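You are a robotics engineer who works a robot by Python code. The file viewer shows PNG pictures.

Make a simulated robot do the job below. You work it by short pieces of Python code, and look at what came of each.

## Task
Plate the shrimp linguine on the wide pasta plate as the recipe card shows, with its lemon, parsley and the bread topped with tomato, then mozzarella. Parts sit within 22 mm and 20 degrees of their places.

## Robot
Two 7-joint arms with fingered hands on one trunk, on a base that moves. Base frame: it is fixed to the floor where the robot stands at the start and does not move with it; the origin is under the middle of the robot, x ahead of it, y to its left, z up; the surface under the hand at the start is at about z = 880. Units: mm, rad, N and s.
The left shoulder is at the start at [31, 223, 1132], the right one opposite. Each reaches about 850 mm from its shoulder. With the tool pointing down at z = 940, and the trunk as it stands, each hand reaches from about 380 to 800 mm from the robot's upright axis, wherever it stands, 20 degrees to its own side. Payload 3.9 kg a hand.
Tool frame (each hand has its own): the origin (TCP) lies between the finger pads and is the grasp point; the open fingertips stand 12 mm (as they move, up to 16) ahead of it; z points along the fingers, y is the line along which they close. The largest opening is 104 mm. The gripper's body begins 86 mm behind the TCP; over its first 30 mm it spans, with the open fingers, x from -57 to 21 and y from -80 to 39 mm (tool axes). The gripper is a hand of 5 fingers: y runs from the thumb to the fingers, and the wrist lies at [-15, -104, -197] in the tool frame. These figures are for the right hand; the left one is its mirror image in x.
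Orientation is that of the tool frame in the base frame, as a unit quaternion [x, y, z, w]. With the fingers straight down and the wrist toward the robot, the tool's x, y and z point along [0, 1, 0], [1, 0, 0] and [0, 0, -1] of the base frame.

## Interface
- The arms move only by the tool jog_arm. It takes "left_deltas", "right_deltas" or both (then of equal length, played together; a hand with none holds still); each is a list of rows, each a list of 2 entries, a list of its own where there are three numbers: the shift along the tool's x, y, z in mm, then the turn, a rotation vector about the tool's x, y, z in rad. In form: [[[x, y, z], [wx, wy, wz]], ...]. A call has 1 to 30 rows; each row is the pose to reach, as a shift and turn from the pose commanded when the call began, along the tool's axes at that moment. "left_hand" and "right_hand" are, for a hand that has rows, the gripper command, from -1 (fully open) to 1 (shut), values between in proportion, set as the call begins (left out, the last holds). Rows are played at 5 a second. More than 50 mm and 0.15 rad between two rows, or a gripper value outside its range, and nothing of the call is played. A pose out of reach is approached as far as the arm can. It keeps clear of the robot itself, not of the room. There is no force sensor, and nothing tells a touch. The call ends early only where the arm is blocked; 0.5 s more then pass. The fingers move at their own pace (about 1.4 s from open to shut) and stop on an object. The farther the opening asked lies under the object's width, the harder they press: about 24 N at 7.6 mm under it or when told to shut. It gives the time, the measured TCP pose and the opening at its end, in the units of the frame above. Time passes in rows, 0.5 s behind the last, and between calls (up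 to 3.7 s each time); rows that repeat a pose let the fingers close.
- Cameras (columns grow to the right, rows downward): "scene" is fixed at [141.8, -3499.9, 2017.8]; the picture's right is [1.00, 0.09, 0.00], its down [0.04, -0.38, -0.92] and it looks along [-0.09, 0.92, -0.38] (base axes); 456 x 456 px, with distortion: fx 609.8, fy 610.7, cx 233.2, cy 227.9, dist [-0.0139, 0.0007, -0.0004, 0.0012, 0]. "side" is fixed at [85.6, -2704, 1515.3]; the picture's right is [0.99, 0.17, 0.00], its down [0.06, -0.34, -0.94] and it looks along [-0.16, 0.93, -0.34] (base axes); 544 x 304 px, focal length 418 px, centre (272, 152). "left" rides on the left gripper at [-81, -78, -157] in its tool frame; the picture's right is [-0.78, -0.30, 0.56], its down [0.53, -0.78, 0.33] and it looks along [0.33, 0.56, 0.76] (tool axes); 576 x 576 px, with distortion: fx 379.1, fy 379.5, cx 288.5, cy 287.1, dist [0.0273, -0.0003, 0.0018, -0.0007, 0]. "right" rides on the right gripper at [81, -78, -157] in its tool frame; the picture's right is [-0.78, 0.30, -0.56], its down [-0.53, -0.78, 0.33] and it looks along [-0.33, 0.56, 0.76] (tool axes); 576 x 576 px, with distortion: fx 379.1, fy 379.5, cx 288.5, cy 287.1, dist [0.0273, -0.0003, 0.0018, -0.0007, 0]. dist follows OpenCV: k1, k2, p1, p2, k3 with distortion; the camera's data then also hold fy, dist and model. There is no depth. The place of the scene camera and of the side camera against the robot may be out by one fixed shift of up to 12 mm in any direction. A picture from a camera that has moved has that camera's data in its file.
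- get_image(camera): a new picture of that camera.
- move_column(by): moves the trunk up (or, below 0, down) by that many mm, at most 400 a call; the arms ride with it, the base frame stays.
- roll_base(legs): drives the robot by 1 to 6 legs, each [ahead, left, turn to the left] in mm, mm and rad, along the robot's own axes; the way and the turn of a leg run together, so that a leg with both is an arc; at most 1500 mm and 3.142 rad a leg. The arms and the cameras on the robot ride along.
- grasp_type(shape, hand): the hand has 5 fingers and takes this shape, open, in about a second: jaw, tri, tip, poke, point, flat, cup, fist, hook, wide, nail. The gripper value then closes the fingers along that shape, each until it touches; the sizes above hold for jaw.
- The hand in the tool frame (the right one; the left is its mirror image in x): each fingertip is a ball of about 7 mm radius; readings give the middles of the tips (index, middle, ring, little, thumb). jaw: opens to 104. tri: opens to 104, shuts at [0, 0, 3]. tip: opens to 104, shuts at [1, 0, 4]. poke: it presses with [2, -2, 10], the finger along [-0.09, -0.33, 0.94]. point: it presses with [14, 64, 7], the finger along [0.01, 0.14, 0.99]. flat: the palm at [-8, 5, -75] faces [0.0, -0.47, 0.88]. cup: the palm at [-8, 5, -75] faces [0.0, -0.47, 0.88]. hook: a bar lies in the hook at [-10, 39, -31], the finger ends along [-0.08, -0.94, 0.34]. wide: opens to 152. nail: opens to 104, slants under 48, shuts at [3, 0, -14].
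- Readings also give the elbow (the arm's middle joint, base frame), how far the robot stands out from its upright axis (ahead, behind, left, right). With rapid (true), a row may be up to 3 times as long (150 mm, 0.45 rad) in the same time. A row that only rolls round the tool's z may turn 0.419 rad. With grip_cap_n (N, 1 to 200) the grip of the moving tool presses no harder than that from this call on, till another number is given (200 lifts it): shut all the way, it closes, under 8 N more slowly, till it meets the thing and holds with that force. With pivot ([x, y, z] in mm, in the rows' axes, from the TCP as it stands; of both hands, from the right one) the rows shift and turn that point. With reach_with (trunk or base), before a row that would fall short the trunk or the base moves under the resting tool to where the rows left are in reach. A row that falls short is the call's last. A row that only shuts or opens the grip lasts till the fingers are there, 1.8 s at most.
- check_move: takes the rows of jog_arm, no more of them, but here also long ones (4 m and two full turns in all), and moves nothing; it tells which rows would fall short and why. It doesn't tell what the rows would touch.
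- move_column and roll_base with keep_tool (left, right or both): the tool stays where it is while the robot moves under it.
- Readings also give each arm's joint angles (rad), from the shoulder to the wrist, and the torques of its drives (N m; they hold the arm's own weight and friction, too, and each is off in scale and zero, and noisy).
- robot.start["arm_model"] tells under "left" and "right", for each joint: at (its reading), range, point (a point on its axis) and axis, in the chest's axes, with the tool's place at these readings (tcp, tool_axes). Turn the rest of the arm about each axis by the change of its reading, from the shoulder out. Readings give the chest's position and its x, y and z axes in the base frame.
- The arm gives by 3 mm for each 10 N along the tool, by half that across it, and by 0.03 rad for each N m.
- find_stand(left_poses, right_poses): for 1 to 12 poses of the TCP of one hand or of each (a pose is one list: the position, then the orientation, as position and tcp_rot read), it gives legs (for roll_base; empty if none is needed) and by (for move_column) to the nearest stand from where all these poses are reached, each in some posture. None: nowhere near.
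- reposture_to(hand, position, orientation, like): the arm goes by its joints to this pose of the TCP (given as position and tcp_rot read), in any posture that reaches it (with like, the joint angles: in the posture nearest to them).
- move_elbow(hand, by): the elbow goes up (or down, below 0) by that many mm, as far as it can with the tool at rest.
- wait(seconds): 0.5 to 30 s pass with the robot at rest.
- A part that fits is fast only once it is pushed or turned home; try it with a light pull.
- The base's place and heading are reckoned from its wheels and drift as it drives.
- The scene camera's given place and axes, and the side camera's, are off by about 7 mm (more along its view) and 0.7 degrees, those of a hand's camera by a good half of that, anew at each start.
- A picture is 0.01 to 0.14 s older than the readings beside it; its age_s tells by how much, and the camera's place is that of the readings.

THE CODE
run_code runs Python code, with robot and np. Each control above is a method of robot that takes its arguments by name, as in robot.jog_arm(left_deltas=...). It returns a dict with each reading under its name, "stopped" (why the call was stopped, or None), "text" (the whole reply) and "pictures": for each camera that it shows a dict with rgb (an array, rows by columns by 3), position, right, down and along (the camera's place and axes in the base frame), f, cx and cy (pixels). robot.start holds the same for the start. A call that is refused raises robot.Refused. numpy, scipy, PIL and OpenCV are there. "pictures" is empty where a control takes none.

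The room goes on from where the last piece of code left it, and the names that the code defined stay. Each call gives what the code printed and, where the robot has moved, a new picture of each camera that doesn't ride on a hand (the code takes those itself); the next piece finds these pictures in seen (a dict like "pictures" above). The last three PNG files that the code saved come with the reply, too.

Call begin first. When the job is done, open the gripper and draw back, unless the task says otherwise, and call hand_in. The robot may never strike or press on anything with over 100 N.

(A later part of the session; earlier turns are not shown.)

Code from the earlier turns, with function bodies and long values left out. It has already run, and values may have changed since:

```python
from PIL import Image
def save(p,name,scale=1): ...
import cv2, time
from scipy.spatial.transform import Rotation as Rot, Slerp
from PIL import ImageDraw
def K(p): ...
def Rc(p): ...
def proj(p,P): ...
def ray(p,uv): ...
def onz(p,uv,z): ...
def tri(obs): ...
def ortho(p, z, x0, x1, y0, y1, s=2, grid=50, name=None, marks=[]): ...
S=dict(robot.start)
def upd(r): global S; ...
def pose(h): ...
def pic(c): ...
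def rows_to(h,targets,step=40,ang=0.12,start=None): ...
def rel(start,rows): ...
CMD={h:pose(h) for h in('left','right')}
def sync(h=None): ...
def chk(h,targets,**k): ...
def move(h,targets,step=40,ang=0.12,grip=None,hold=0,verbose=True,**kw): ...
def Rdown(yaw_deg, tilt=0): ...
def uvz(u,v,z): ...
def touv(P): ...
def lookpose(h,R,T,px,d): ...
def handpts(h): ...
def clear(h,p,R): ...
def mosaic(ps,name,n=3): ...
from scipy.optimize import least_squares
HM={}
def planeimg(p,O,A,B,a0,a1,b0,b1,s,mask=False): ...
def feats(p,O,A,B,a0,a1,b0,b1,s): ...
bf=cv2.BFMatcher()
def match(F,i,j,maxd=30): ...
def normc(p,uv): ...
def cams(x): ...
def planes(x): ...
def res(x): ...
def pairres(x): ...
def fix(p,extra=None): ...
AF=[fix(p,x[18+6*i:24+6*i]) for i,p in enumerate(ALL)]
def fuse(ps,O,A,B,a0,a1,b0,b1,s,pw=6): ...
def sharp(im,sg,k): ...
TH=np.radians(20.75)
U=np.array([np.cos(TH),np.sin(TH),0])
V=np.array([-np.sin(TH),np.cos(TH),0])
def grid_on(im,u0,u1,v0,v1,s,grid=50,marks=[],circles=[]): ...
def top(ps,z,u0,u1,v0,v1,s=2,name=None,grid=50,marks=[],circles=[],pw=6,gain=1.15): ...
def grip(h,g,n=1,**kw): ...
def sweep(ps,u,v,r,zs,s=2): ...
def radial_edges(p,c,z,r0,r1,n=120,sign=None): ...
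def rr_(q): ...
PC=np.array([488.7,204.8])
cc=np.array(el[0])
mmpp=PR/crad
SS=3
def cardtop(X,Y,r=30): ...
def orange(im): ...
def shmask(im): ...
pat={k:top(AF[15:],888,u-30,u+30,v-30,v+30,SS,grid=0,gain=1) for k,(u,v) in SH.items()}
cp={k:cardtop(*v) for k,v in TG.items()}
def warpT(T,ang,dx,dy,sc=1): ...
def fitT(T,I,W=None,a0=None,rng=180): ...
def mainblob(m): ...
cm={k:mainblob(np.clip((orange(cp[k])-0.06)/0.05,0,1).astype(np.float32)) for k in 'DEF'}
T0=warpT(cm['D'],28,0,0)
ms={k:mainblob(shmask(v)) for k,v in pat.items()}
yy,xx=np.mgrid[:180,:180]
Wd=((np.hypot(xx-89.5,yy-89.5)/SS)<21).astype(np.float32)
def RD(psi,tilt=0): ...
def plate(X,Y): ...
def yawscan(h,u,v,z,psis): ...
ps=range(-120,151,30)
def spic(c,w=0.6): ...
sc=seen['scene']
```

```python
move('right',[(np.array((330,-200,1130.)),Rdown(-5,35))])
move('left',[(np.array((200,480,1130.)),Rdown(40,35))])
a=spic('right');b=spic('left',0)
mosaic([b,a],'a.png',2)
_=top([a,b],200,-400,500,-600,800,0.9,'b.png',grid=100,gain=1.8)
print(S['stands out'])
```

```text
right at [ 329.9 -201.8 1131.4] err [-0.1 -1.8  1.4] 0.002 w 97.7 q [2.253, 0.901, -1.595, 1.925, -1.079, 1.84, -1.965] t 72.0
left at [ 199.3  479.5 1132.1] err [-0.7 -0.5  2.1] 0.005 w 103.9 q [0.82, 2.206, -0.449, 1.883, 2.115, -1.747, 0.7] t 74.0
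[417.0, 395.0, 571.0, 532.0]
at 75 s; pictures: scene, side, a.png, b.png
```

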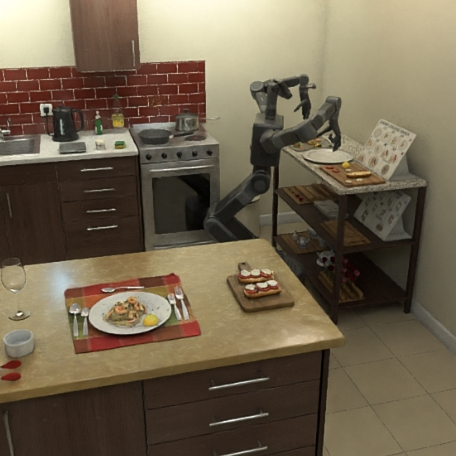

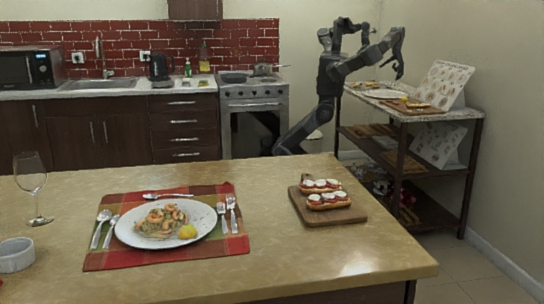

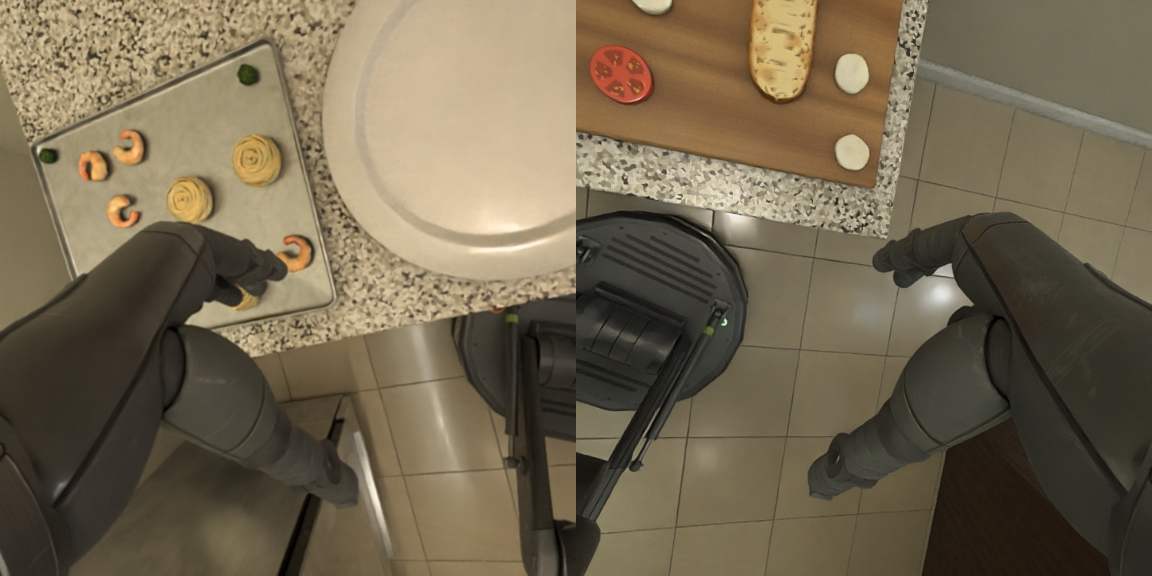

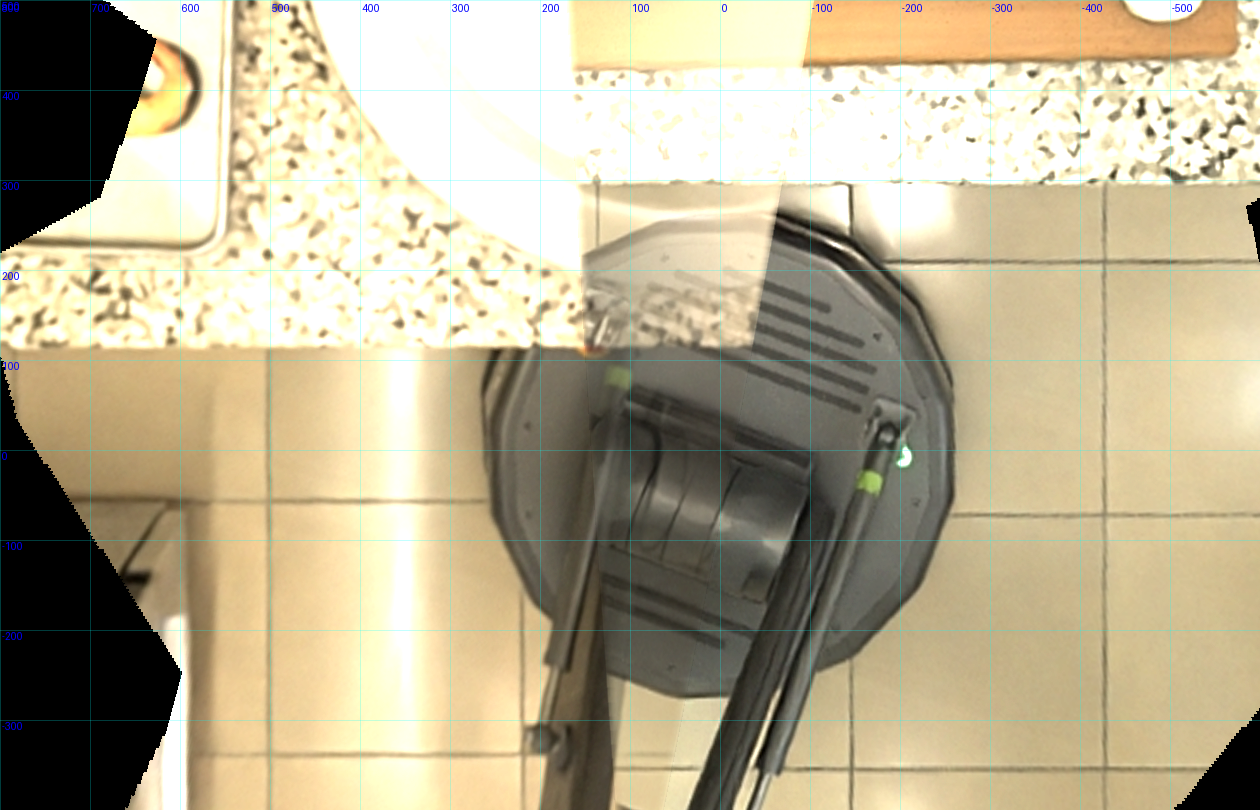

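```python
AF+= [a,b]
ZT=879.2
MAP=top(AF,ZT,290,860,-400,770,1.5,'a.png',grid=0,gain=1,pw=10)
move('right',[(np.array((400,-200,1120.)),Rdown(0,0))])
move('left',[(np.array((380,330,1120.)),Rdown(10,0))])
r=upd(robot.roll_base(legs=[[0,0,TH],[-20,0,0],[0,190,0]]));print(r['text']); sync()
```

```text
right at [ 401.1 -201.4 1120.8] err [ 1.1 -1.4  0.8] 0.005 w 97.7 q [2.253, 1.007, -1.573, 2.196, -1.609, 1.559, -1.953] t 78.6
left at [ 378.4  329.6 1122.5] err [-1.6 -0.4  2.5] 0.006 w 103.9 q [0.232, 2.168, 0.236, 2.189, 1.777, -1.105, 0.937] t 81.2
time: 85.1
left_position: [151.9, 615.2, 1123.0]
left_tcp_rot: [0.492, 0.871, -0.002, 0.0]
left_grip_width: 103.9
left_shape: jaw
left_fingertips: [[-5.9, 58.3, 2.8], [10.5, 58.9, 4.0], [27.9, 60.3, -0.1], [43.4, 57.1, -18.6], [0.3, -58.4, 1.7]]
left_joint angles: [0.23, 2.168, 0.236, 2.187, 1.777, -1.105, 0.935]
left_joint torques: [5.44, 9.62, 5.35, -4.12, -0.62, 0.47, 0.0]
left_elbow: [-237.9, 639.1, 1320.9]
right_position: [359.4, 124.8, 1119.1]
right_tcp_rot: [0.57, 0.822, 0.0, 0.002]
right_grip_width: 97.7
right_shape: tri
right_fingertips: [[9.4, 59.3, 3.1], [-8.6, 59.3, 4.0], [-25.1, -6.8, -56.0], [-35.6, -8.4, -62.7], [-0.2, -59.4, 1.9]]
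right_joint angles: [2.258, 1.005, -1.569, 2.192, -1.604, 1.562, -1.955]
right_joint torques: [9.45, -3.14, 5.7, -3.28, -0.77, -0.29, -0.02]
right_elbow: [261.1, -219.4, 1243.1]
trunk travel left (down, up): [-249.0, 142.0]
robot x, y, heading: [-89.4, 170.1, 0.361]
stands out: [477.0, 395.0, 572.0, 552.0]
chest position: [-93.7, 169.0, 1135.1]
chest axes: [[0.9326, 0.3533, -0.074], [-0.3543, 0.9351, 0.0], [0.0692, 0.0262, 0.9973]]
at 85 s; pictures: scene, side, a.png
```

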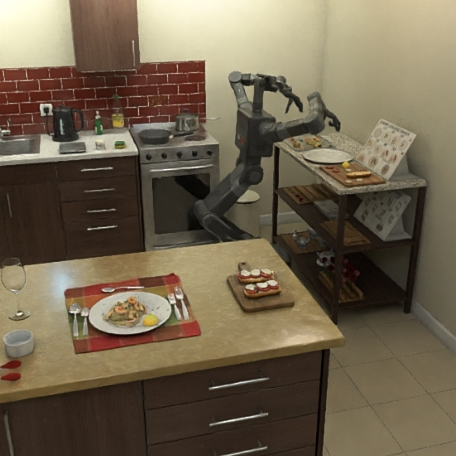

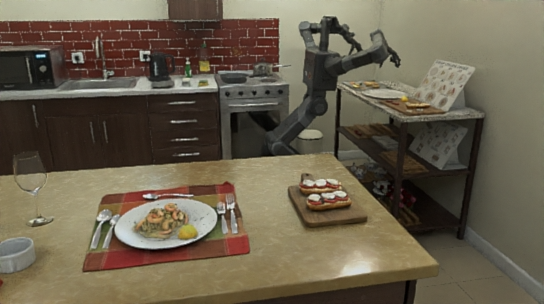

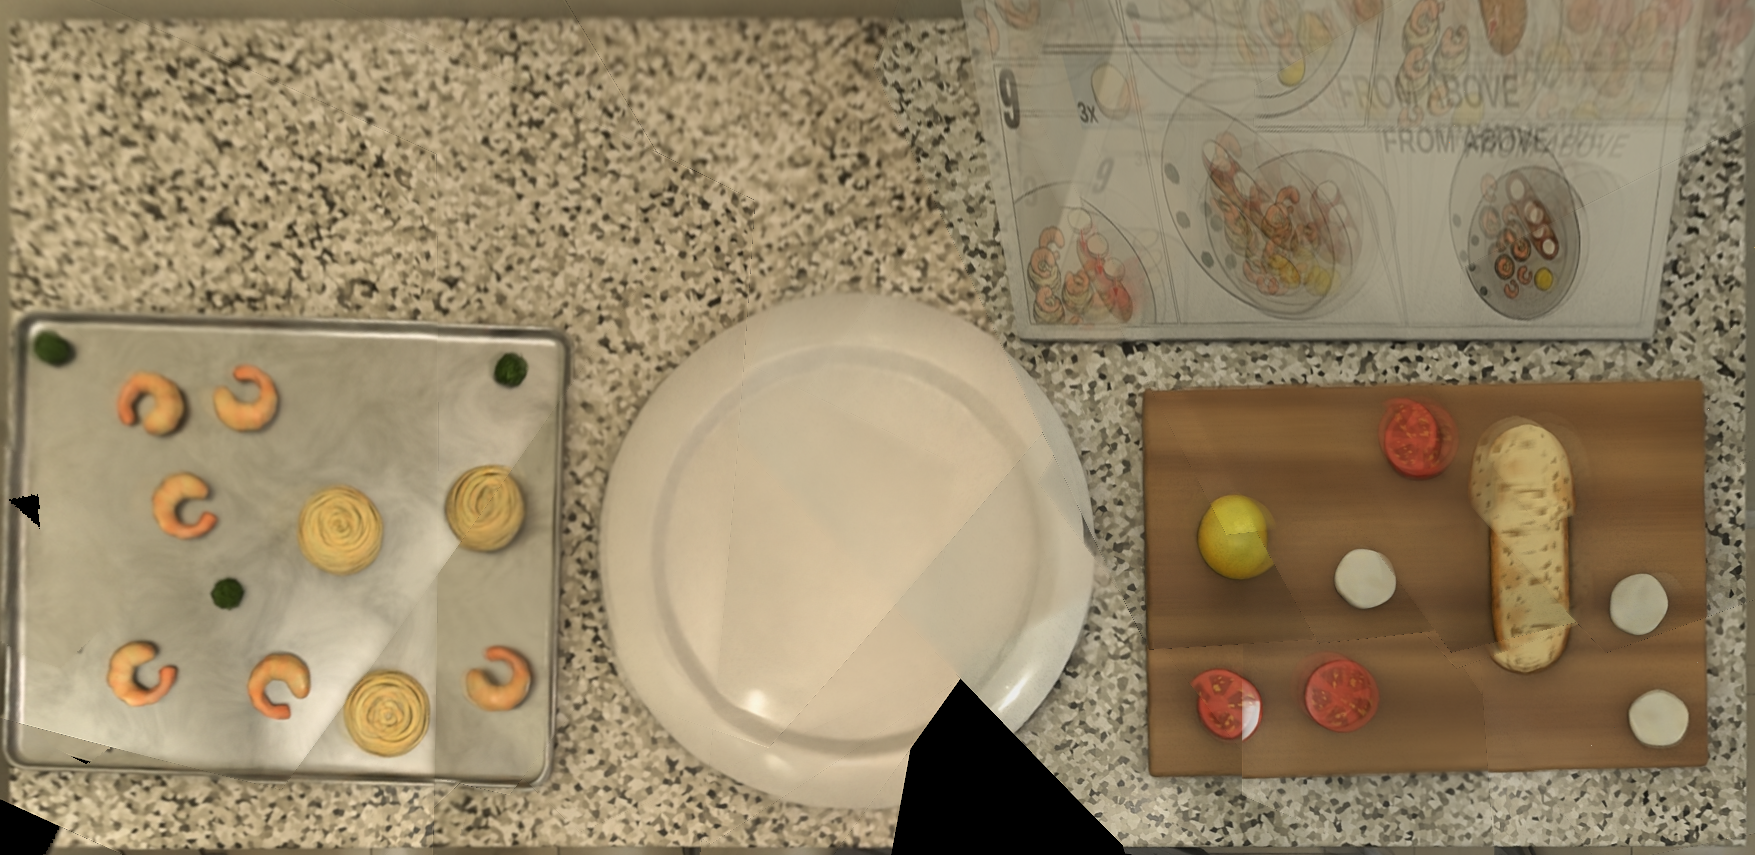

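```python
GR=np.eye(3);GT=np.zeros(3)
def pose(h): return GR@np.array(S[h+'_position'],float)+GT,GR@Rot.from_quat(S[h+'_tcp_rot']).as_matrix()
_fix0=fix
def fixg(p):
    q=dict(_fix0(p.get('raw',p)))
    q['position']=GR@q['position']+GT
    for k in('right','down','along'): q[k]=GR@q[k]
    return q
def spic(c,w=0.6):
    if w: upd(robot.wait(seconds=w))
    return fixg(pic(c))
gm=np.full(MAP.shape[:2],255,np.uint8)
def m2(u,v): return (int((770-v)*1.5),int((860-u)*1.5))
cv2.rectangle(gm,m2(655,770),m2(330,385),0,-1); cv2.circle(gm,m2(490,205),int(180*1.5),0,-1); cv2.rectangle(gm,m2(610,15),m2(335,-375),0,-1); cv2.rectangle(gm,m2(860,135),m2(628,-360),0,-1)
kpM,deM=cv2.SIFT_create(20000,contrastThreshold=0.02).detectAndCompute(cv2.cvtColor(MAP,cv2.COLOR_RGB2GRAY),gm)
xyM=np.array([k.pt for k in kpM]); PM=np.array([uvz(860-(y+.5)/1.5,770-(x_+.5)/1.5,ZT) for x_,y in xyM])
def mapmatch(p):
    f=feats(p,np.array([0,0,ZT]),-V,U,-770,400,290,860,1.5)
    ms_=bf.knnMatch(f[2],deM,k=2); g=np.array([(a.queryIdx,a.trainIdx) for a,b in ms_ if a.distance<0.75*b.distance])
    P=onz(p,f[1][g[:,0]],ZT); Q=PM[g[:,1]]; ok=np.linalg.norm(P-Q,axis=1)<30
    P,Q,px=P[ok],Q[ok],f[1][g[:,0]][ok]
    M,inl=cv2.estimateAffinePartial2D(P[:,:2].astype(np.float32),Q[:,:2].astype(np.float32),ransacReprojThreshold=1.5); inl=inl[:,0]>0
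    return P[inl],Q[inl],px[inl]
def reloc(ps,apply=True):
    global GR,GT
    Ps=[];Qs=[]
    for p in ps:
        P,Q,_=mapmatch(p); print(p['cam'],len(P),'mean shift uv',touv((Q-P).mean(0)).round(2)); i=np.random.choice(len(P),100); Ps.append(P[i]);Qs.append(Q[i])
    P=np.vstack(Ps);Q=np.vstack(Qs); a=P-P.mean(0);b=Q-Q.mean(0)
    th=np.arctan2((a[:,0]*b[:,1]-a[:,1]*b[:,0]).sum(),(a*b).sum()); R=Rot.from_rotvec([0,0,th]).as_matrix(); t=Q.mean(0)-R@P.mean(0)
    print('rot deg',np.degrees(th),'t',t,'rms',np.sqrt(((P@R.T+t-Q)**2).sum(1).mean()))
    if apply:
        GR=R@GR;GT=R@GT+t
        for h in CMD: CMD[h]=(R@CMD[h][0]+t,R@CMD[h][1])
a=spic('right');b=spic('left',0)
reloc([a,b]); a=fixg(a);b=fixg(b); reloc([a,b],False)
mosaic([b,a],'a.png',2)
ps=range(-120,151,30)
for nm,u,v in [('plateB',489,205),('plateD',566,257),('plateF',398,236),('pars',450,350),('s1',588,666),('s4',412,673),('s5',405,583),('s6',408,436),('n3',386,512),('p far',622,730)]:
    print('L',nm,yawscan('left',u,v,895,ps))
for nm,u,v in [('bread',529,157),('t1',565,188),('lemon',421,141),('bread0',490,-245),('lemon0',497,-48),('moz',380,-331),('tom',388,-48),('tom3',558,-174)]:
    print('R',nm,yawscan('right',u,v,905,ps))
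```

```text
right 933 mean shift uv [-0.76 -5.28  0.  ]
left 1174 mean shift uv [ 2.39 -3.68  0.  ]
rot deg -0.332694066394302 t [-0.34996448 -1.11968601  0.        ] rms 1.2657669529289999
right 903 mean shift uv [-0.5  -1.11  0.  ]
left 1166 mean shift uv [0.57 1.13 0.  ]
rot deg 0.005631708766335698 t [ 0.04179597 -0.03405616  0.        ] rms 1.3114832787137387
L plateB -120:alt -90:alt -60:alt -30:alt 0:alt 30:alt 60:alt 90:alt 120:alt 150:alt
L plateD -120:alt -90:alt -60:alt -30:alt 0:alt 30:alt 60:alt 90:alt 120:NO 150:NO
L plateF -120:alt -90:alt -60:alt -30:alt 0:alt 30:alt 60:alt 90:alt 120:alt 150:alt
L pars -120:ok -90:ok -60:ok -30:ok 0:ok 30:ok 60:alt 90:alt 120:alt 150:alt
L s1 -120:NO -90:NO -60:NO -30:ok 0:ok 30:ok 60:ok 90:alt 120:NO 150:NO
L s4 -120:ok -90:ok -60:ok -30:ok 0:ok 30:ok 60:ok 90:ok 120:ok 150:ok
L s5 -120:ok -90:ok -60:ok -30:ok 0:ok 30:ok 60:ok 90:ok 120:ok 150:ok
L s6 -120:ok -90:ok -60:ok -30:ok 0:ok 30:ok 60:ok 90:ok 120:alt 150:alt
L n3 -120:ok -90:ok -60:ok -30:ok 0:ok 30:ok 60:ok 90:ok 120:ok 150:alt
L p far -120:NO -90:NO -60:NO -30:NO 0:alt 30:ok 60:ok 90:alt 120:NO 150:NO
R bread -120:alt -90:ok -60:ok -30:ok 0:ok 30:ok 60:alt 90:alt 120:alt 150:NO
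R t1 -120:NO -90:ok -60:ok -30:ok 0:ok 30:ok 60:alt 90:alt 120:NO 150:NO
R lemon -120:ok -90:ok -60:ok -30:ok 0:ok 30:ok 60:ok 90:alt 120:alt 150:alt
R bread0 -120:ok -90:ok -60:ok -30:ok 0:ok 30:alt 60:alt 90:alt 120:alt 150:NO
R lemon0 -120:ok -90:ok -60:ok -30:ok 0:ok 30:ok 60:alt 90:alt 120:alt 150:alt
R moz -120:ok -90:ok -60:ok -30:ok 0:ok 30:alt 60:alt 90:alt 120:alt 150:alt
R tom -120:ok -90:ok -60:ok -30:ok 0:ok 30:ok 60:alt 90:alt 120:alt 150:alt
R tom3 -120:ok -90:ok -60:ok -30:ok 0:ok 30:alt 60:alt 90:alt 120:NO 150:NO
at 99 s; pictures: scene, side, a.png
```

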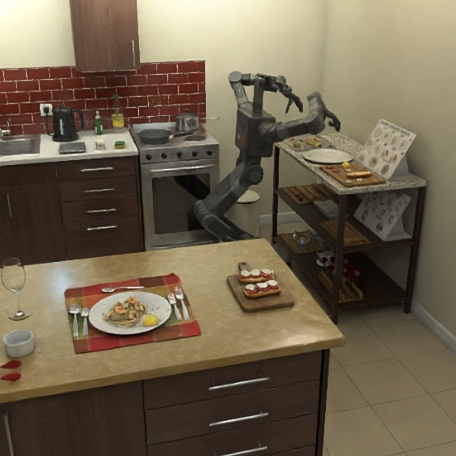

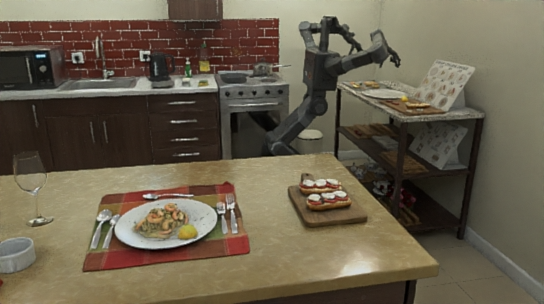

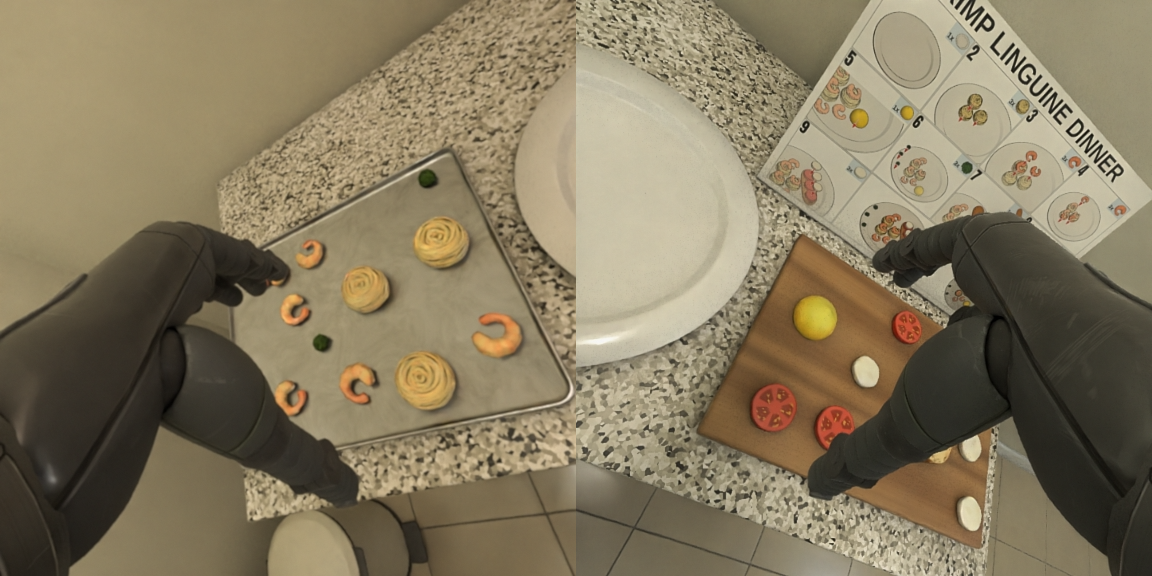

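```python
print(chk('left',[(uvz(489,205,1000),RD(0)),(uvz(489,205,895),RD(0))]))
AM=robot.start['arm_model']
def fk(h,q,all_=False):
    m=AM[h]; T=np.eye(4); pts=[]
    for i in range(7):
        ax=np.array(m['axis'][i]);ax/=np.linalg.norm(ax); pt=np.array(m['point'][i])
        pts.append(T[:3,:3]@pt+T[:3,3])
        R=Rot.from_rotvec(ax*(q[i]-m['at'][i])).as_matrix(); A=np.eye(4);A[:3,:3]=R;A[:3,3]=pt-R@pt; T=T@A
    p=T[:3,:3]@np.array(m['tcp'])+T[:3,3]; R=T[:3,:3]@np.array(m['tool_axes']).T
    C=GR@np.array(S['chest axes']).T; c=GR@np.array(S['chest position'])+GT
    if all_: return C@p+c,C@R,[C@x_+c for x_ in pts]
    return C@p+c,C@R
for h in('left','right'): print(fk(h,S[h+'_joint angles'])[0]-pose(h)[0])
def ik(h,p,R,q0,ez=None):
    rg=np.array(AM[h]['range'])
    def f(q):
        pp,RR,pts=fk(h,q,True)
        return np.r_[(pp-p),300*Rot.from_matrix(RR.T@R).as_rotvec(),0.5*(q-q0),[] if ez is None else 0.03*(pts[3][2]-ez)]
    s=least_squares(f,np.clip(q0,rg[:,0]+.06,rg[:,1]-.06),bounds=(rg[:,0]+.05,rg[:,1]-.05),max_nfev=60)
    return s.x,np.linalg.norm(s.fun[:6]),touv(fk(h,s.x,True)[2][3])
for q0 in ([1.9,0.8,-1.6,1.9,1.5,-1.4,1.2],[1.9,0.8,-1.6,1.9,-1.6,1.4,-1.9]):
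  for u,v,ps in [(489,205,0),(489,205,60),(489,205,-60),(398,236,70),(566,257,-60),(412,673,0),(588,666,30),(405,583,-60)]:
    q,e,el=ik('left',uvz(u,v,900),RD(ps),np.array(q0),1150); print(u,v,ps,q.round(2),round(e,1),el.round())
```

```text
left hand would fall short: row 1, 2 (row 1: joint 1, 2 at its end (1 is at the shoulder); short by 74.0 mm and 0.035 rad; another posture of the arm reaches the last pose; with reach_with the robot looks for a place from which the rows are in reach)
left fingertips at the last pose, as now bent (base frame): [[439.0, 383.0, 891.0], [434.0, 399.0, 890.0], [429.0, 415.0, 894.0], [421.0, 428.0, 913.0], [328.0, 346.0, 892.0]]
[ 2.01012746 -2.33966104  2.10263396]
[ 2.85677648 -2.09185069  3.29389079]
489 205 0 [ 1.71  0.38 -1.76  1.82  0.93 -1.35  1.57] 0.0 [ 325.  513. 1150.]
489 205 60 [ 1.71  0.06 -1.77  1.43  1.23 -1.87  2.38] 0.0 [ 342.  409. 1150.]
489 205 -60 [ 1.71  0.55 -1.78  1.68  1.54 -0.75  0.12] 0.0 [ 304.  563. 1149.]
398 236 70 [ 1.75  0.15 -1.8   1.77  1.44 -1.96  2.81] 0.0 [ 339.  438. 1165.]
566 257 -60 [ 1.71  0.53 -1.79  1.35  1.87 -0.77 -0.33] 0.0 [ 307.  557. 1148.]
412 673 0 [ 1.29  1.65 -1.35  1.88  1.36 -0.81  0.33] 0.0 [  12.  739. 1140.]
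588 666 30 [ 1.77  1.04 -1.88  1.31  1.15 -0.97  0.99] 0.0 [ 197.  683. 1150.]
405 583 -60 [ 1.99  1.46 -2.07  1.71  2.13 -1.   -1.  ] 0.0 [  71.  734. 1144.]
489 205 0 [ 1.71  0.38 -1.76  1.82 -2.21  1.35 -1.57] 0.0 [ 326.  512. 1150.]
489 205 60 [ 1.71  0.06 -1.77  1.43 -1.91  1.87 -0.76] 0.0 [ 342.  409. 1150.]
489 205 -60 [ 1.83  0.52 -1.93  1.71 -1.58  0.64 -2.95] 7.2 [ 304.  557. 1179.]
398 236 70 [ 1.75  0.15 -1.8   1.77 -1.7   1.96 -0.33] 0.0 [ 339.  438. 1165.]
566 257 -60 [ 1.9   0.52 -2.09  1.6  -1.57  0.52 -2.95] 54.5 [ 301.  556. 1199.]
412 673 0 [ 1.29  1.65 -1.35  1.88 -1.78  0.81 -2.81] 0.0 [  12.  739. 1140.]
588 666 30 [ 1.77  1.04 -1.88  1.31 -1.99  0.97 -2.15] 0.0 [ 197.  683. 1150.]
405 583 -60 [ 2.26  1.31 -2.52  2.16 -1.99  0.62 -2.95] 146.8 [ 102.  724. 1175.]
at 101 s; pictures: scene, side
```

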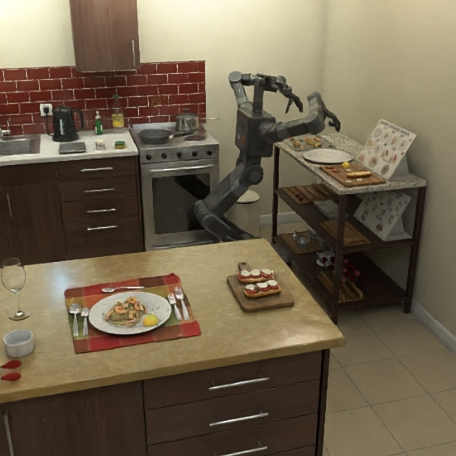

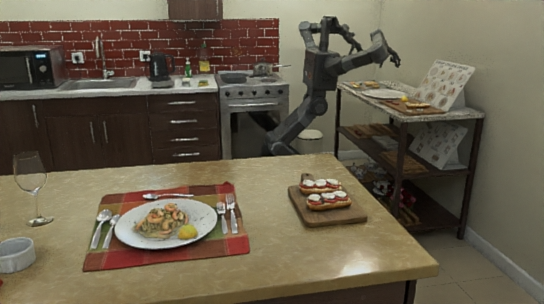

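```python
def repost(h,p,R,like):
    pb=GR.T@(np.array(p)-GT); Rb=GR.T@R
    r=upd(robot.reposture_to(hand=h,position=pb.tolist(),orientation=Rot.from_matrix(Rb).as_quat().tolist(),like=[float(x_) for x_ in like])); sync(h)
    print(h,touv(pose(h)[0]).round(1),S[h+'_joint angles'],touv(S[h+'_elbow']).round())
move('right',[(uvz(400,-220,1120),RD(-20))])
move('left',[(uvz(470,520,1120),RD(10))])
q,e,el=ik('left',uvz(470,520,1120),RD(10),np.array([1.9,0.8,-1.6,1.9,1.5,-1.4,1.2]),1250);print(q,e,el)
repost('left',uvz(470,520,1120),RD(10),q)
ps=range(-120,151,30)
for nm,u,v in [('plateB',489,205),('plateD',566,257),('plateF',398,236),('pars',450,350),('s1',588,666),('s4',412,673),('s5',405,583),('s6',408,436),('n3',386,512),('p far',622,730)]:
    print('L',nm,yawscan('left',u,v,895,ps))
```

```text
right at [ 452.9  -65.  1120.8] err [ 0.9 -0.9  0.8] 0.009 w 97.7 q [2.279, 1.377, -1.628, 1.97, -1.745, 1.642, -2.272] t 104.5
left at [ 256.1  651.4 1118.6] err [ 0.9 -1.4 -1.4] 0.003 w 103.9 q [-0.187, 2.33, 0.405, 1.854, 1.813, -0.946, 0.852] t 106.5
[ 2.50149218  1.1112168  -2.03475464  1.8559063   1.50734525 -1.35717078
  0.88623474] 0.002121045358625183 [ 129.25001871  694.58348642 1247.74157893]
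left [ 470.2  520.1 1119.5] [2.417, 1.117, -1.934, 1.852, 1.48, -1.396, 0.89] [ 131.  700. 1240.]
L plateB -120:ok -90:ok -60:ok -30:ok 0:ok 30:ok 60:ok 90:ok 120:ok 150:alt
L plateD -120:ok -90:ok -60:ok -30:ok 0:ok 30:ok 60:ok 90:ok 120:NO 150:NO
L plateF -120:ok -90:ok -60:ok -30:ok 0:ok 30:ok 60:ok 90:ok 120:alt 150:alt
L pars -120:ok -90:ok -60:ok -30:ok 0:ok 30:ok 60:ok 90:ok 120:ok 150:alt
L s1 -120:NO -90:NO -60:NO -30:ok 0:ok 30:ok 60:ok 90:ok 120:ok 150:NO
L s4 -120:ok -90:ok -60:ok -30:ok 0:ok 30:ok 60:ok 90:ok 120:ok 150:ok
L s5 -120:ok -90:ok -60:ok -30:ok 0:ok 30:ok 60:ok 90:ok 120:ok 150:alt
L s6 -120:ok -90:ok -60:ok -30:ok 0:ok 30:ok 60:ok 90:ok 120:ok 150:alt
L n3 -120:ok -90:ok -60:ok -30:ok 0:ok 30:ok 60:ok 90:ok 120:ok 150:alt
L p far -120:NO -90:NO -60:NO -30:NO 0:ok 30:ok 60:ok 90:ok 120:NO 150:NO
at 117 s; pictures: scene, side
```

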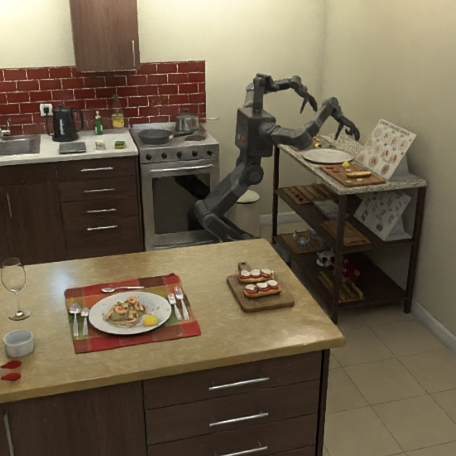

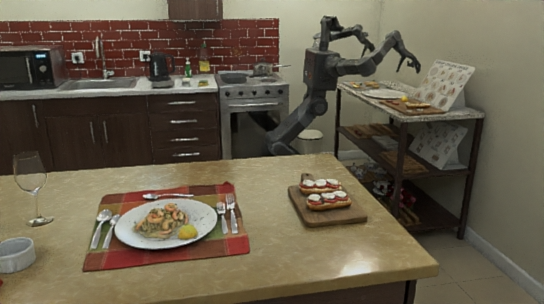

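```python
def gw(w): return float(np.clip(1-w/52.,-1,1))
def go(h,u,v,z,psi,tilt=0,step=35,ang=0.12,hold=1,v_=True,**k):
    ok=move(h,[(uvz(u,v,z),RD(psi,tilt))],step=step,ang=ang,hold=hold,verbose=False,**k)
    if v_: st(h)
    if not ok: raise RuntimeError('move failed')
def st(h):
    p,R=pose(h); print(h,touv(p).round(1),'psi',round(np.degrees(np.arctan2(R[1,1],R[0,1])-TH),1),'tilt',touv(R[:,2])[:2].round(3),'w',S[h+'_grip_width'],'t',S['time'])
def tips(h):
    p,R=pose(h); return touv(p+np.array(S[h+'_fingertips'])@R.T)
def jac(h):
    q=np.array(S[h+'_joint angles']); p0=fk(h,q)[0]
    return np.array([(fk(h,q+np.eye(7)[i]*1e-4)[0]-p0)/1e-4/1000 for i in range(7)])
def probe(h,u,v,psi,z0,z1,dz=1,tilt=0,lim=2.2):
    go(h,u,v,z0,psi,tilt,step=8,hold=3); e0=None
    for z in np.arange(z0-dz,z1-.01,-dz):
        go(h,u,v,z,psi,tilt,hold=2,v_=False); p=touv(pose(h)[0]); e=p[2]-z; tq=np.array(S[h+'_joint torques'])
        if e0 is None: e0=e;t0=tq
        J=jac(h); F=np.linalg.lstsq(J,tq-t0,rcond=None)[0]
        print(round(z,1),'meas',p.round(1),'e',round(e,1),'Fz',round(-F[2],1),'tipz',tips(h)[[0,1,4],2].round(1))
        if e-e0>lim: break
upd(robot.grasp_type(shape='tri',hand='left'))
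go('left',489,230,960,0,grip=gw(55))
probe('left',489,230,0,904,892)
PT=spic('left',0); save(PT,'a.png',1.6)
go('left',489,230,960,0,step=15)
```

```text
left [489.1 228.9 959.9] psi -0.3 tilt [-0.002  0.006] w 55.3 t 123.2
left [487.8 231.  902.3] psi -0.5 tilt [-0.002  0.006] w 55.3 t 126.0
903.0 meas [487.9 231.2 902.3] e -0.7 Fz -0.0 tipz [897.8 898.5 899.3]
902.0 meas [488.6 231.9 901. ] e -1.0 Fz 0.0 tipz [896.5 897.2 898. ]
901.0 meas [488.2 230.5 900.4] e -0.6 Fz -0.1 tipz [895.8 896.6 897.4]
900.0 meas [488.6 232.2 899.3] e -0.7 Fz 0.1 tipz [894.8 895.5 896.3]
899.0 meas [488.7 231.7 899. ] e 0.0 Fz -0.8 tipz [895.1 894.8 895.9]
898.0 meas [488.9 231.8 898.9] e 0.9 Fz 1.6 tipz [895.  895.4 895.8]
897.0 meas [487.6 230.4 899.9] e 2.9 Fz 5.3 tipz [896.  896.1 896.8]
left [488.5 230.9 960.1] psi -0.3 tilt [-0.001  0.009] w 55.6 t 133.7
at 134 s; pictures: scene, side, a.png
```

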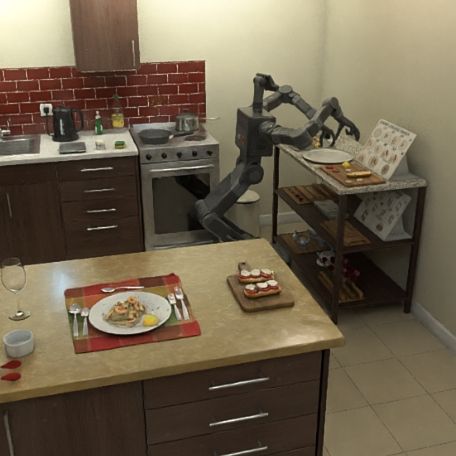

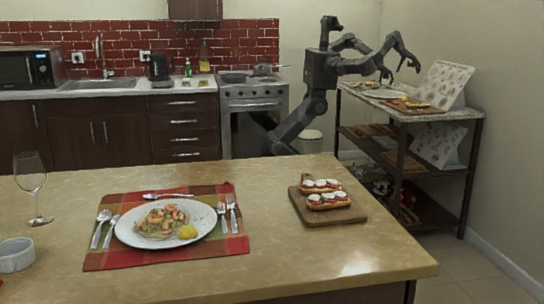

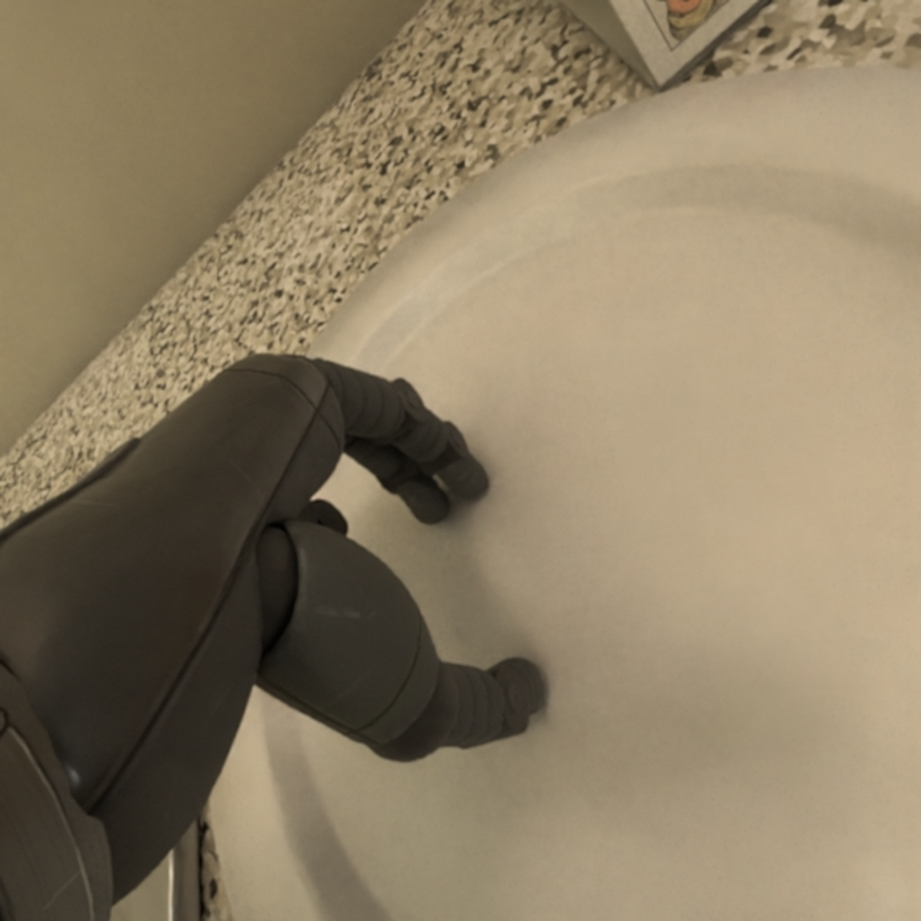

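```python
go('left',580,515,960,10,grip=gw(40))
probe('left',580,515,10,898,888,lim=1.6)
go('left',580,515,960,10,step=15)
go('left',440,500,950,0)
a=spic('left'); 
go('left',400,545,945,20)
b=spic('left'); 
save(a,'a.png',1.8);save(b,'b.png',1.8)
TR=[a,b]
reloc([PT,a,b],False)
```

```text
left [580.4 514.  961.5] psi 9.7 tilt [-0.001  0.002] w 38.4 t 138.9
left [581.4 515.  898. ] psi 9.7 tilt [-0.001  0.002] w 38.4 t 141.2
897.0 meas [581.1 514.7 897.1] e 0.1 Fz -0.0 tipz [893.5 893.2 894.1]
896.0 meas [581.1 514.7 897.1] e 1.1 Fz -0.3 tipz [893.5 893.2 894.1]
895.0 meas [580.  514.6 895.9] e 0.9 Fz 0.5 tipz [892.3 892.  892.9]
894.0 meas [579.8 514.6 895.8] e 1.8 Fz 2.3 tipz [892.2 891.8 893.3]
left [580.2 515.2 961.6] psi 9.7 tilt [-0.001  0.002] w 41.5 t 145.8
left [441.7 499.3 951.4] psi -0.1 tilt [0.005 0.006] w 41.5 t 147.5
left [401.8 546.  945.3] psi 19.9 tilt [0.004 0.004] w 41.5 t 150.0
left 516 mean shift uv [ 1.59 -0.46  0.  ]
left 865 mean shift uv [1.55 0.54 0.  ]
left 814 mean shift uv [-0.77 -0.04  0.  ]
rot deg 0.22984357176150774 t [ 3.29807301 -1.75171172  0.        ] rms 0.9875750364792683
at 151 s; pictures: scene, side, a.png, b.png
```

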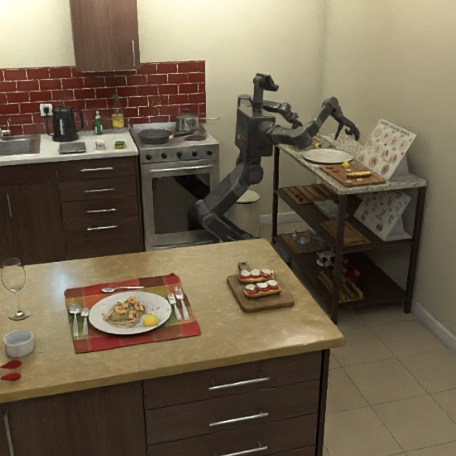

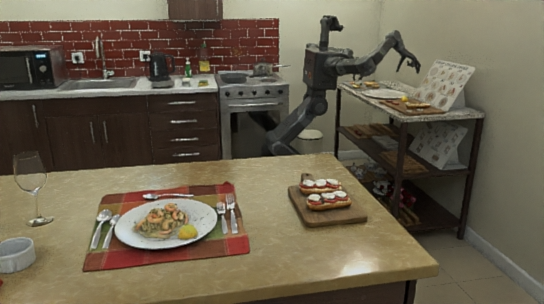

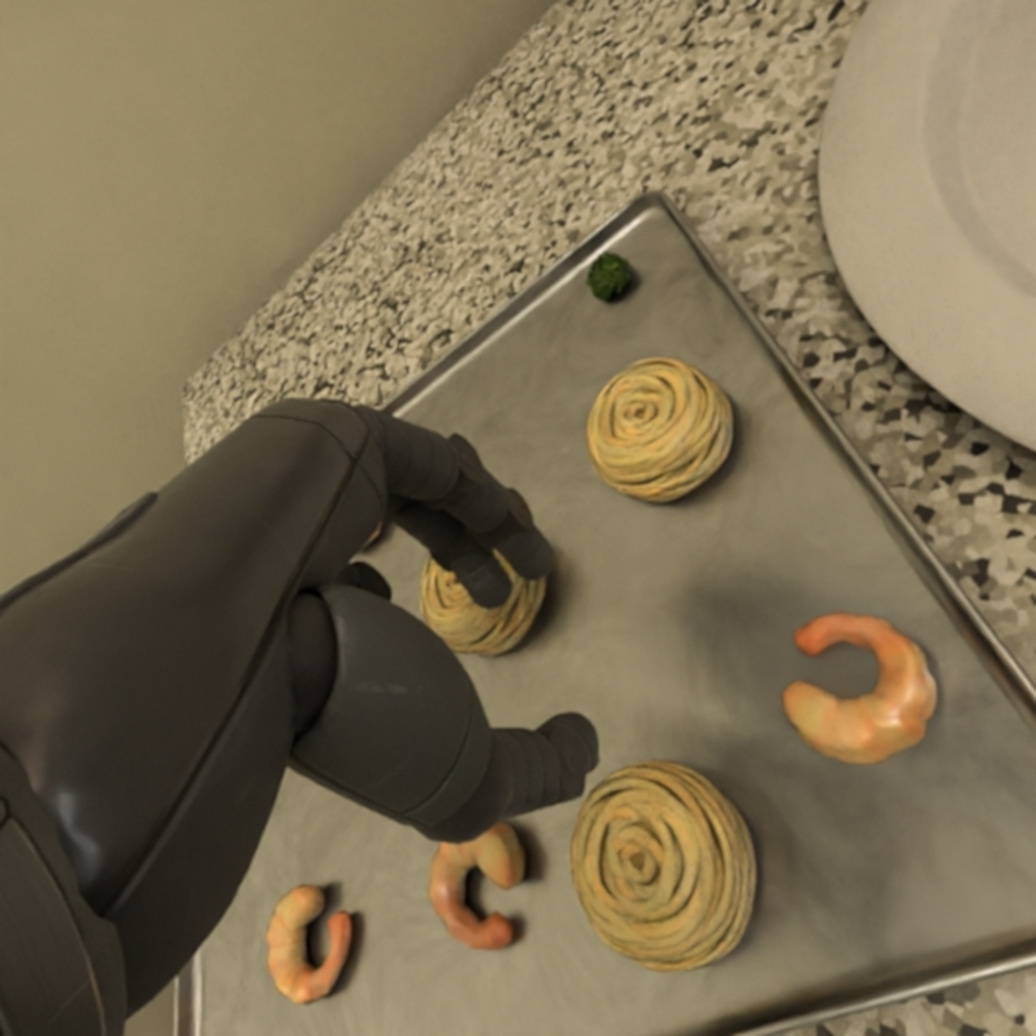

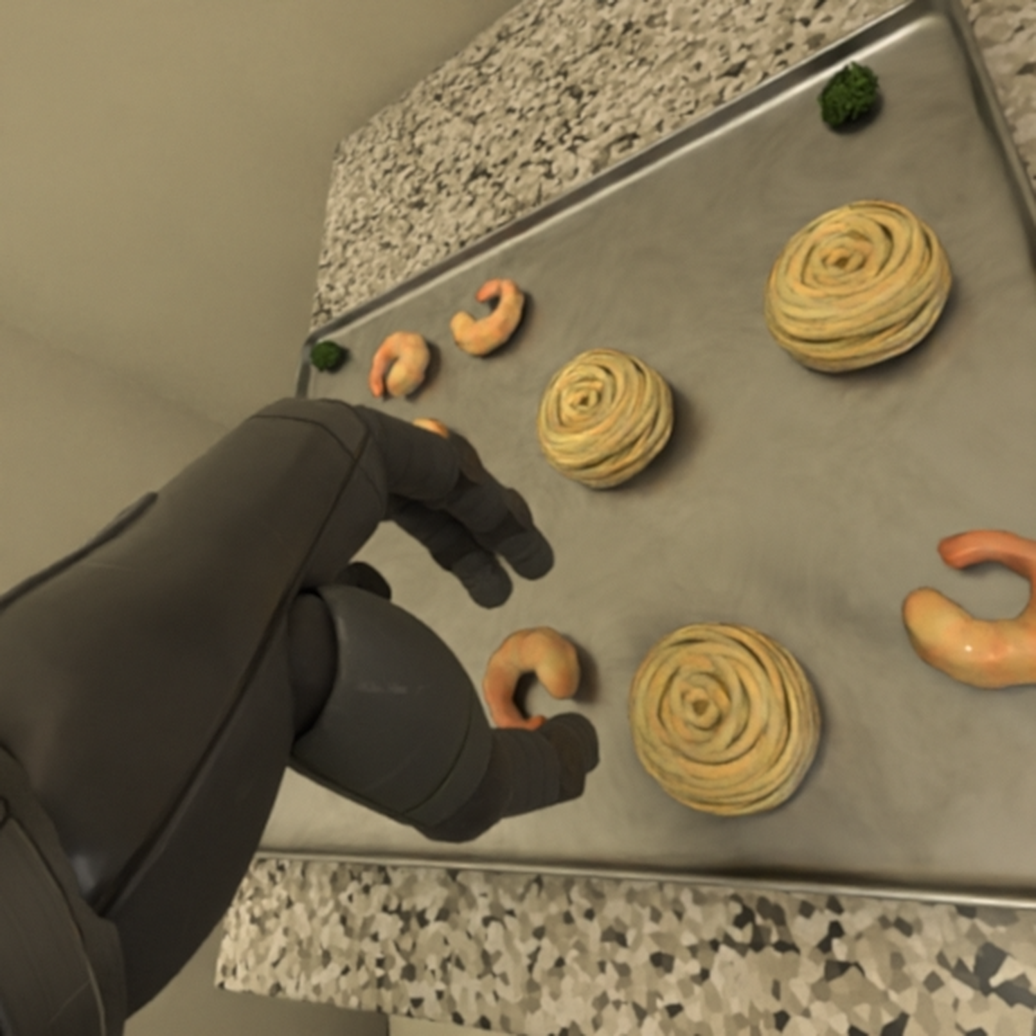

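```python
def sat_rb(im):
    f=im.astype(np.float32); return (f[...,0]-f[...,2])/(f.sum(2)+30)
def green(im):
    f=im.astype(np.float32); return (f[...,1]-f[...,2])/(f.sum(2)+30)
def contour(p,u,v,z,R,feat,thr,hm=True):
    c=proj(p,uvz(u,v,z))[0]
    if c.min()<5 or c.max()>570: return None
    ring=np.array([uvz(u+R*np.cos(a),v+R*np.sin(a),zz) for a in np.linspace(0,6.3,24) for zz in(z-10,z+10)])
    hull=cv2.convexHull((proj(p,ring)*3+1).astype(np.int32)); roi=np.zeros((1728,1728),np.uint8); cv2.fillConvexPoly(roi,hull,1)
    F=cv2.resize(cv2.GaussianBlur(feat(p['rgb']),(0,0),0.7),None,fx=3,fy=3,interpolation=cv2.INTER_LINEAR)
    m=((F>thr)&(roi>0)).astype(np.uint8)
    cs,_=cv2.findContours(m,cv2.RETR_EXTERNAL,cv2.CHAIN_APPROX_NONE)
    if not cs: return None
    cn=max(cs,key=cv2.contourArea)[:,0]
    ok=cv2.erode(roi,np.ones((5,5),np.uint8))[cn[:,1],cn[:,0]]>0
    pts=(cn-1)/3.; ok&=(pts.min(1)>2)&(pts.max(1)<573)
    if hm: ok&=HM[p['cam']][pts[:,1].clip(0,575).astype(int),pts[:,0].clip(0,575).astype(int)]==0
    pts=pts[ok]
    if len(pts)<30: return None
    return pts[::max(1,len(pts)//60)]
def raysuv(ps,cs):
    O=[];D=[]
    for p,c in zip(ps,cs):
        if c is None: continue
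        D.append(touv(ray(p,c))); O.append(np.tile(touv(p['position']),(len(c),1)))
    return np.vstack(O),np.vstack(D)
def silres(O,D,u,v,zk,rk):
    zz=np.linspace(zk[0],zk[-1],27); rr=np.interp(zz,zk,rk)
    t=(zz[None]-O[:,2:3])/D[:,2:3]
    return (np.hypot(O[:,0:1]+t*D[:,0:1]-u,O[:,1:2]+t*D[:,1:2]-v)-rr).min(1)
NE=[(520,447),(506,543),(386,512)]
LV=[p for p in AF if p['cam']=='left']+TR
RY=[raysuv(LV,[contour(p,u,v,895,35,sat_rb,0.15) for p in LV]) for u,v in NE]
zk=[882.5,889,895,901,905,908.5]
def f_(q): return np.concatenate([silres(*RY[i],q[2*i],q[2*i+1],zk,q[6:]) for i in range(3)]+[0.3*np.diff(q[6:],2)])
s_=least_squares(f_,np.r_[np.ravel(NE),26,27,26,24,21,17],loss='cauchy',f_scale=0.7); print(s_.x.round(1),np.median(abs(s_.fun)))
NE=s_.x[:6].reshape(3,2); NPROF=(zk,s_.x[6:].copy())
PA=[(464,617),(610,432),(622,730)]
RY2=[raysuv(LV,[contour(p,u,v,888,18,green,0.14) for p in LV]) for u,v in PA]
zk2=[882.5,886,890,894,897]
def f_(q): return np.concatenate([silres(*RY2[i],q[2*i],q[2*i+1],zk2,q[6:]) for i in range(3)]+[0.3*np.diff(q[6:],2)])
s_=least_squares(f_,np.r_[np.ravel(PA),9,10,9,6,2],loss='cauchy',f_scale=0.7); print(s_.x.round(1),np.median(abs(s_.fun)))
PA=s_.x[:6].reshape(3,2)
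```

```text
[518.7 447.  504.  542.4 385.8 511.7  26.8  28.   27.8  26.6  25.1  22.2] 0.4227368685404862
[464.  616.5 609.8 431.5 623.5 730.5   7.3   9.5   9.1   5.5   1.5] 0.359876207484934
at 151 s; pictures: none, as the robot has not moved
```

```python
print('tray rim',sweep(LV,628,403,12,np.arange(878,905,.5)),sweep(LV,342,408,12,np.arange(878,905,.5)))
BI={'left':np.zeros(3),'right':np.zeros(3)}
def gob(h,u,v,z,psi,tilt=0,corr=False,v_=True,**k):
    t=np.array([u,v,z],float)
    go(h,*(t-BI[h]),psi,tilt,v_=False,**k)
    if corr:
        upd(robot.wait(seconds=0.5))
        e=touv(pose(h)[0])-t
        if np.linalg.norm(e)>1.0:
            BI[h]=np.clip(BI[h]+0.8*e,-4,4); go(h,*(t-BI[h]),psi,tilt,v_=False,hold=2)
    if v_: st(h)
def locate(ps,u,v,z0,prof,feat,thr,R=None,hm=True):
    zk,rk=prof; zk=np.array(zk)-zk[0]+z0
    cs=[contour(p,u,v,(zk[0]+zk[-1])/2,R or max(rk)+9,feat,thr,hm) for p in ps]
    O,D=raysuv(ps,cs)
    s=least_squares(lambda q:silres(O,D,q[0],q[1],zk,rk),[u,v],loss='cauchy',f_scale=0.7)
    print('located',s.x.round(1),'n',len(O),'med',np.median(abs(s.fun)).round(2)); return s.x
def view(p,name,T=None,r=130,s=3.5,marks=[]):
    if T is None: T=pose(p['cam'])[0]
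    c=proj(p,T)[0]; x0=int(np.clip(c[0]-r,0,576-2*r));y0=int(np.clip(c[1]-r,0,576-2*r))
    I=Image.fromarray(cv2.convertScaleAbs(p['rgb'][y0:y0+2*r,x0:x0+2*r],alpha=1.25)).resize((int(2*r*s),int(2*r*s)),Image.LANCZOS)
    d=ImageDraw.Draw(I)
    for m_ in marks:
        x_,y=(proj(p,m_)[0]-[x0,y0]+.5)*s; d.ellipse([x_-3,y-3,x_+3,y+3],outline=(0,255,255))
    if name: I.save(name)
    return np.array(I)
def tipsw(h):
    p,R=pose(h); return p+np.array(S[h+'_fingertips'])@R.T
u,v=NE[0]
gob('left',u,v,945,0,grip=gw(70),corr=True)
gob('left',u,v,900,0,step=10,corr=True)
a=spic('left'); view(a,'a.png',marks=list(tipsw('left'))+[uvz(u,v,908.5)])
print(tips('left').round(1))
```

```text
tray rim (885.5, np.float64(0.76), 6) (882.5, np.float64(0.75), 2)
left [517.1 446.2 944.1] psi -0.3 tilt [0.   0.01] w 67.0 t 156.3
left [517.7 446.9 899.4] psi -0.3 tilt [-0.     0.007] w 67.0 t 159.0
[[559.2 439.  895.4]
 [559.8 454.8 895.5]
 [509.8 471.1 954.6]
 [510.  483.1 961.3]
 [475.1 446.6 895.5]]
at 160 s; pictures: scene, side, a.png
```

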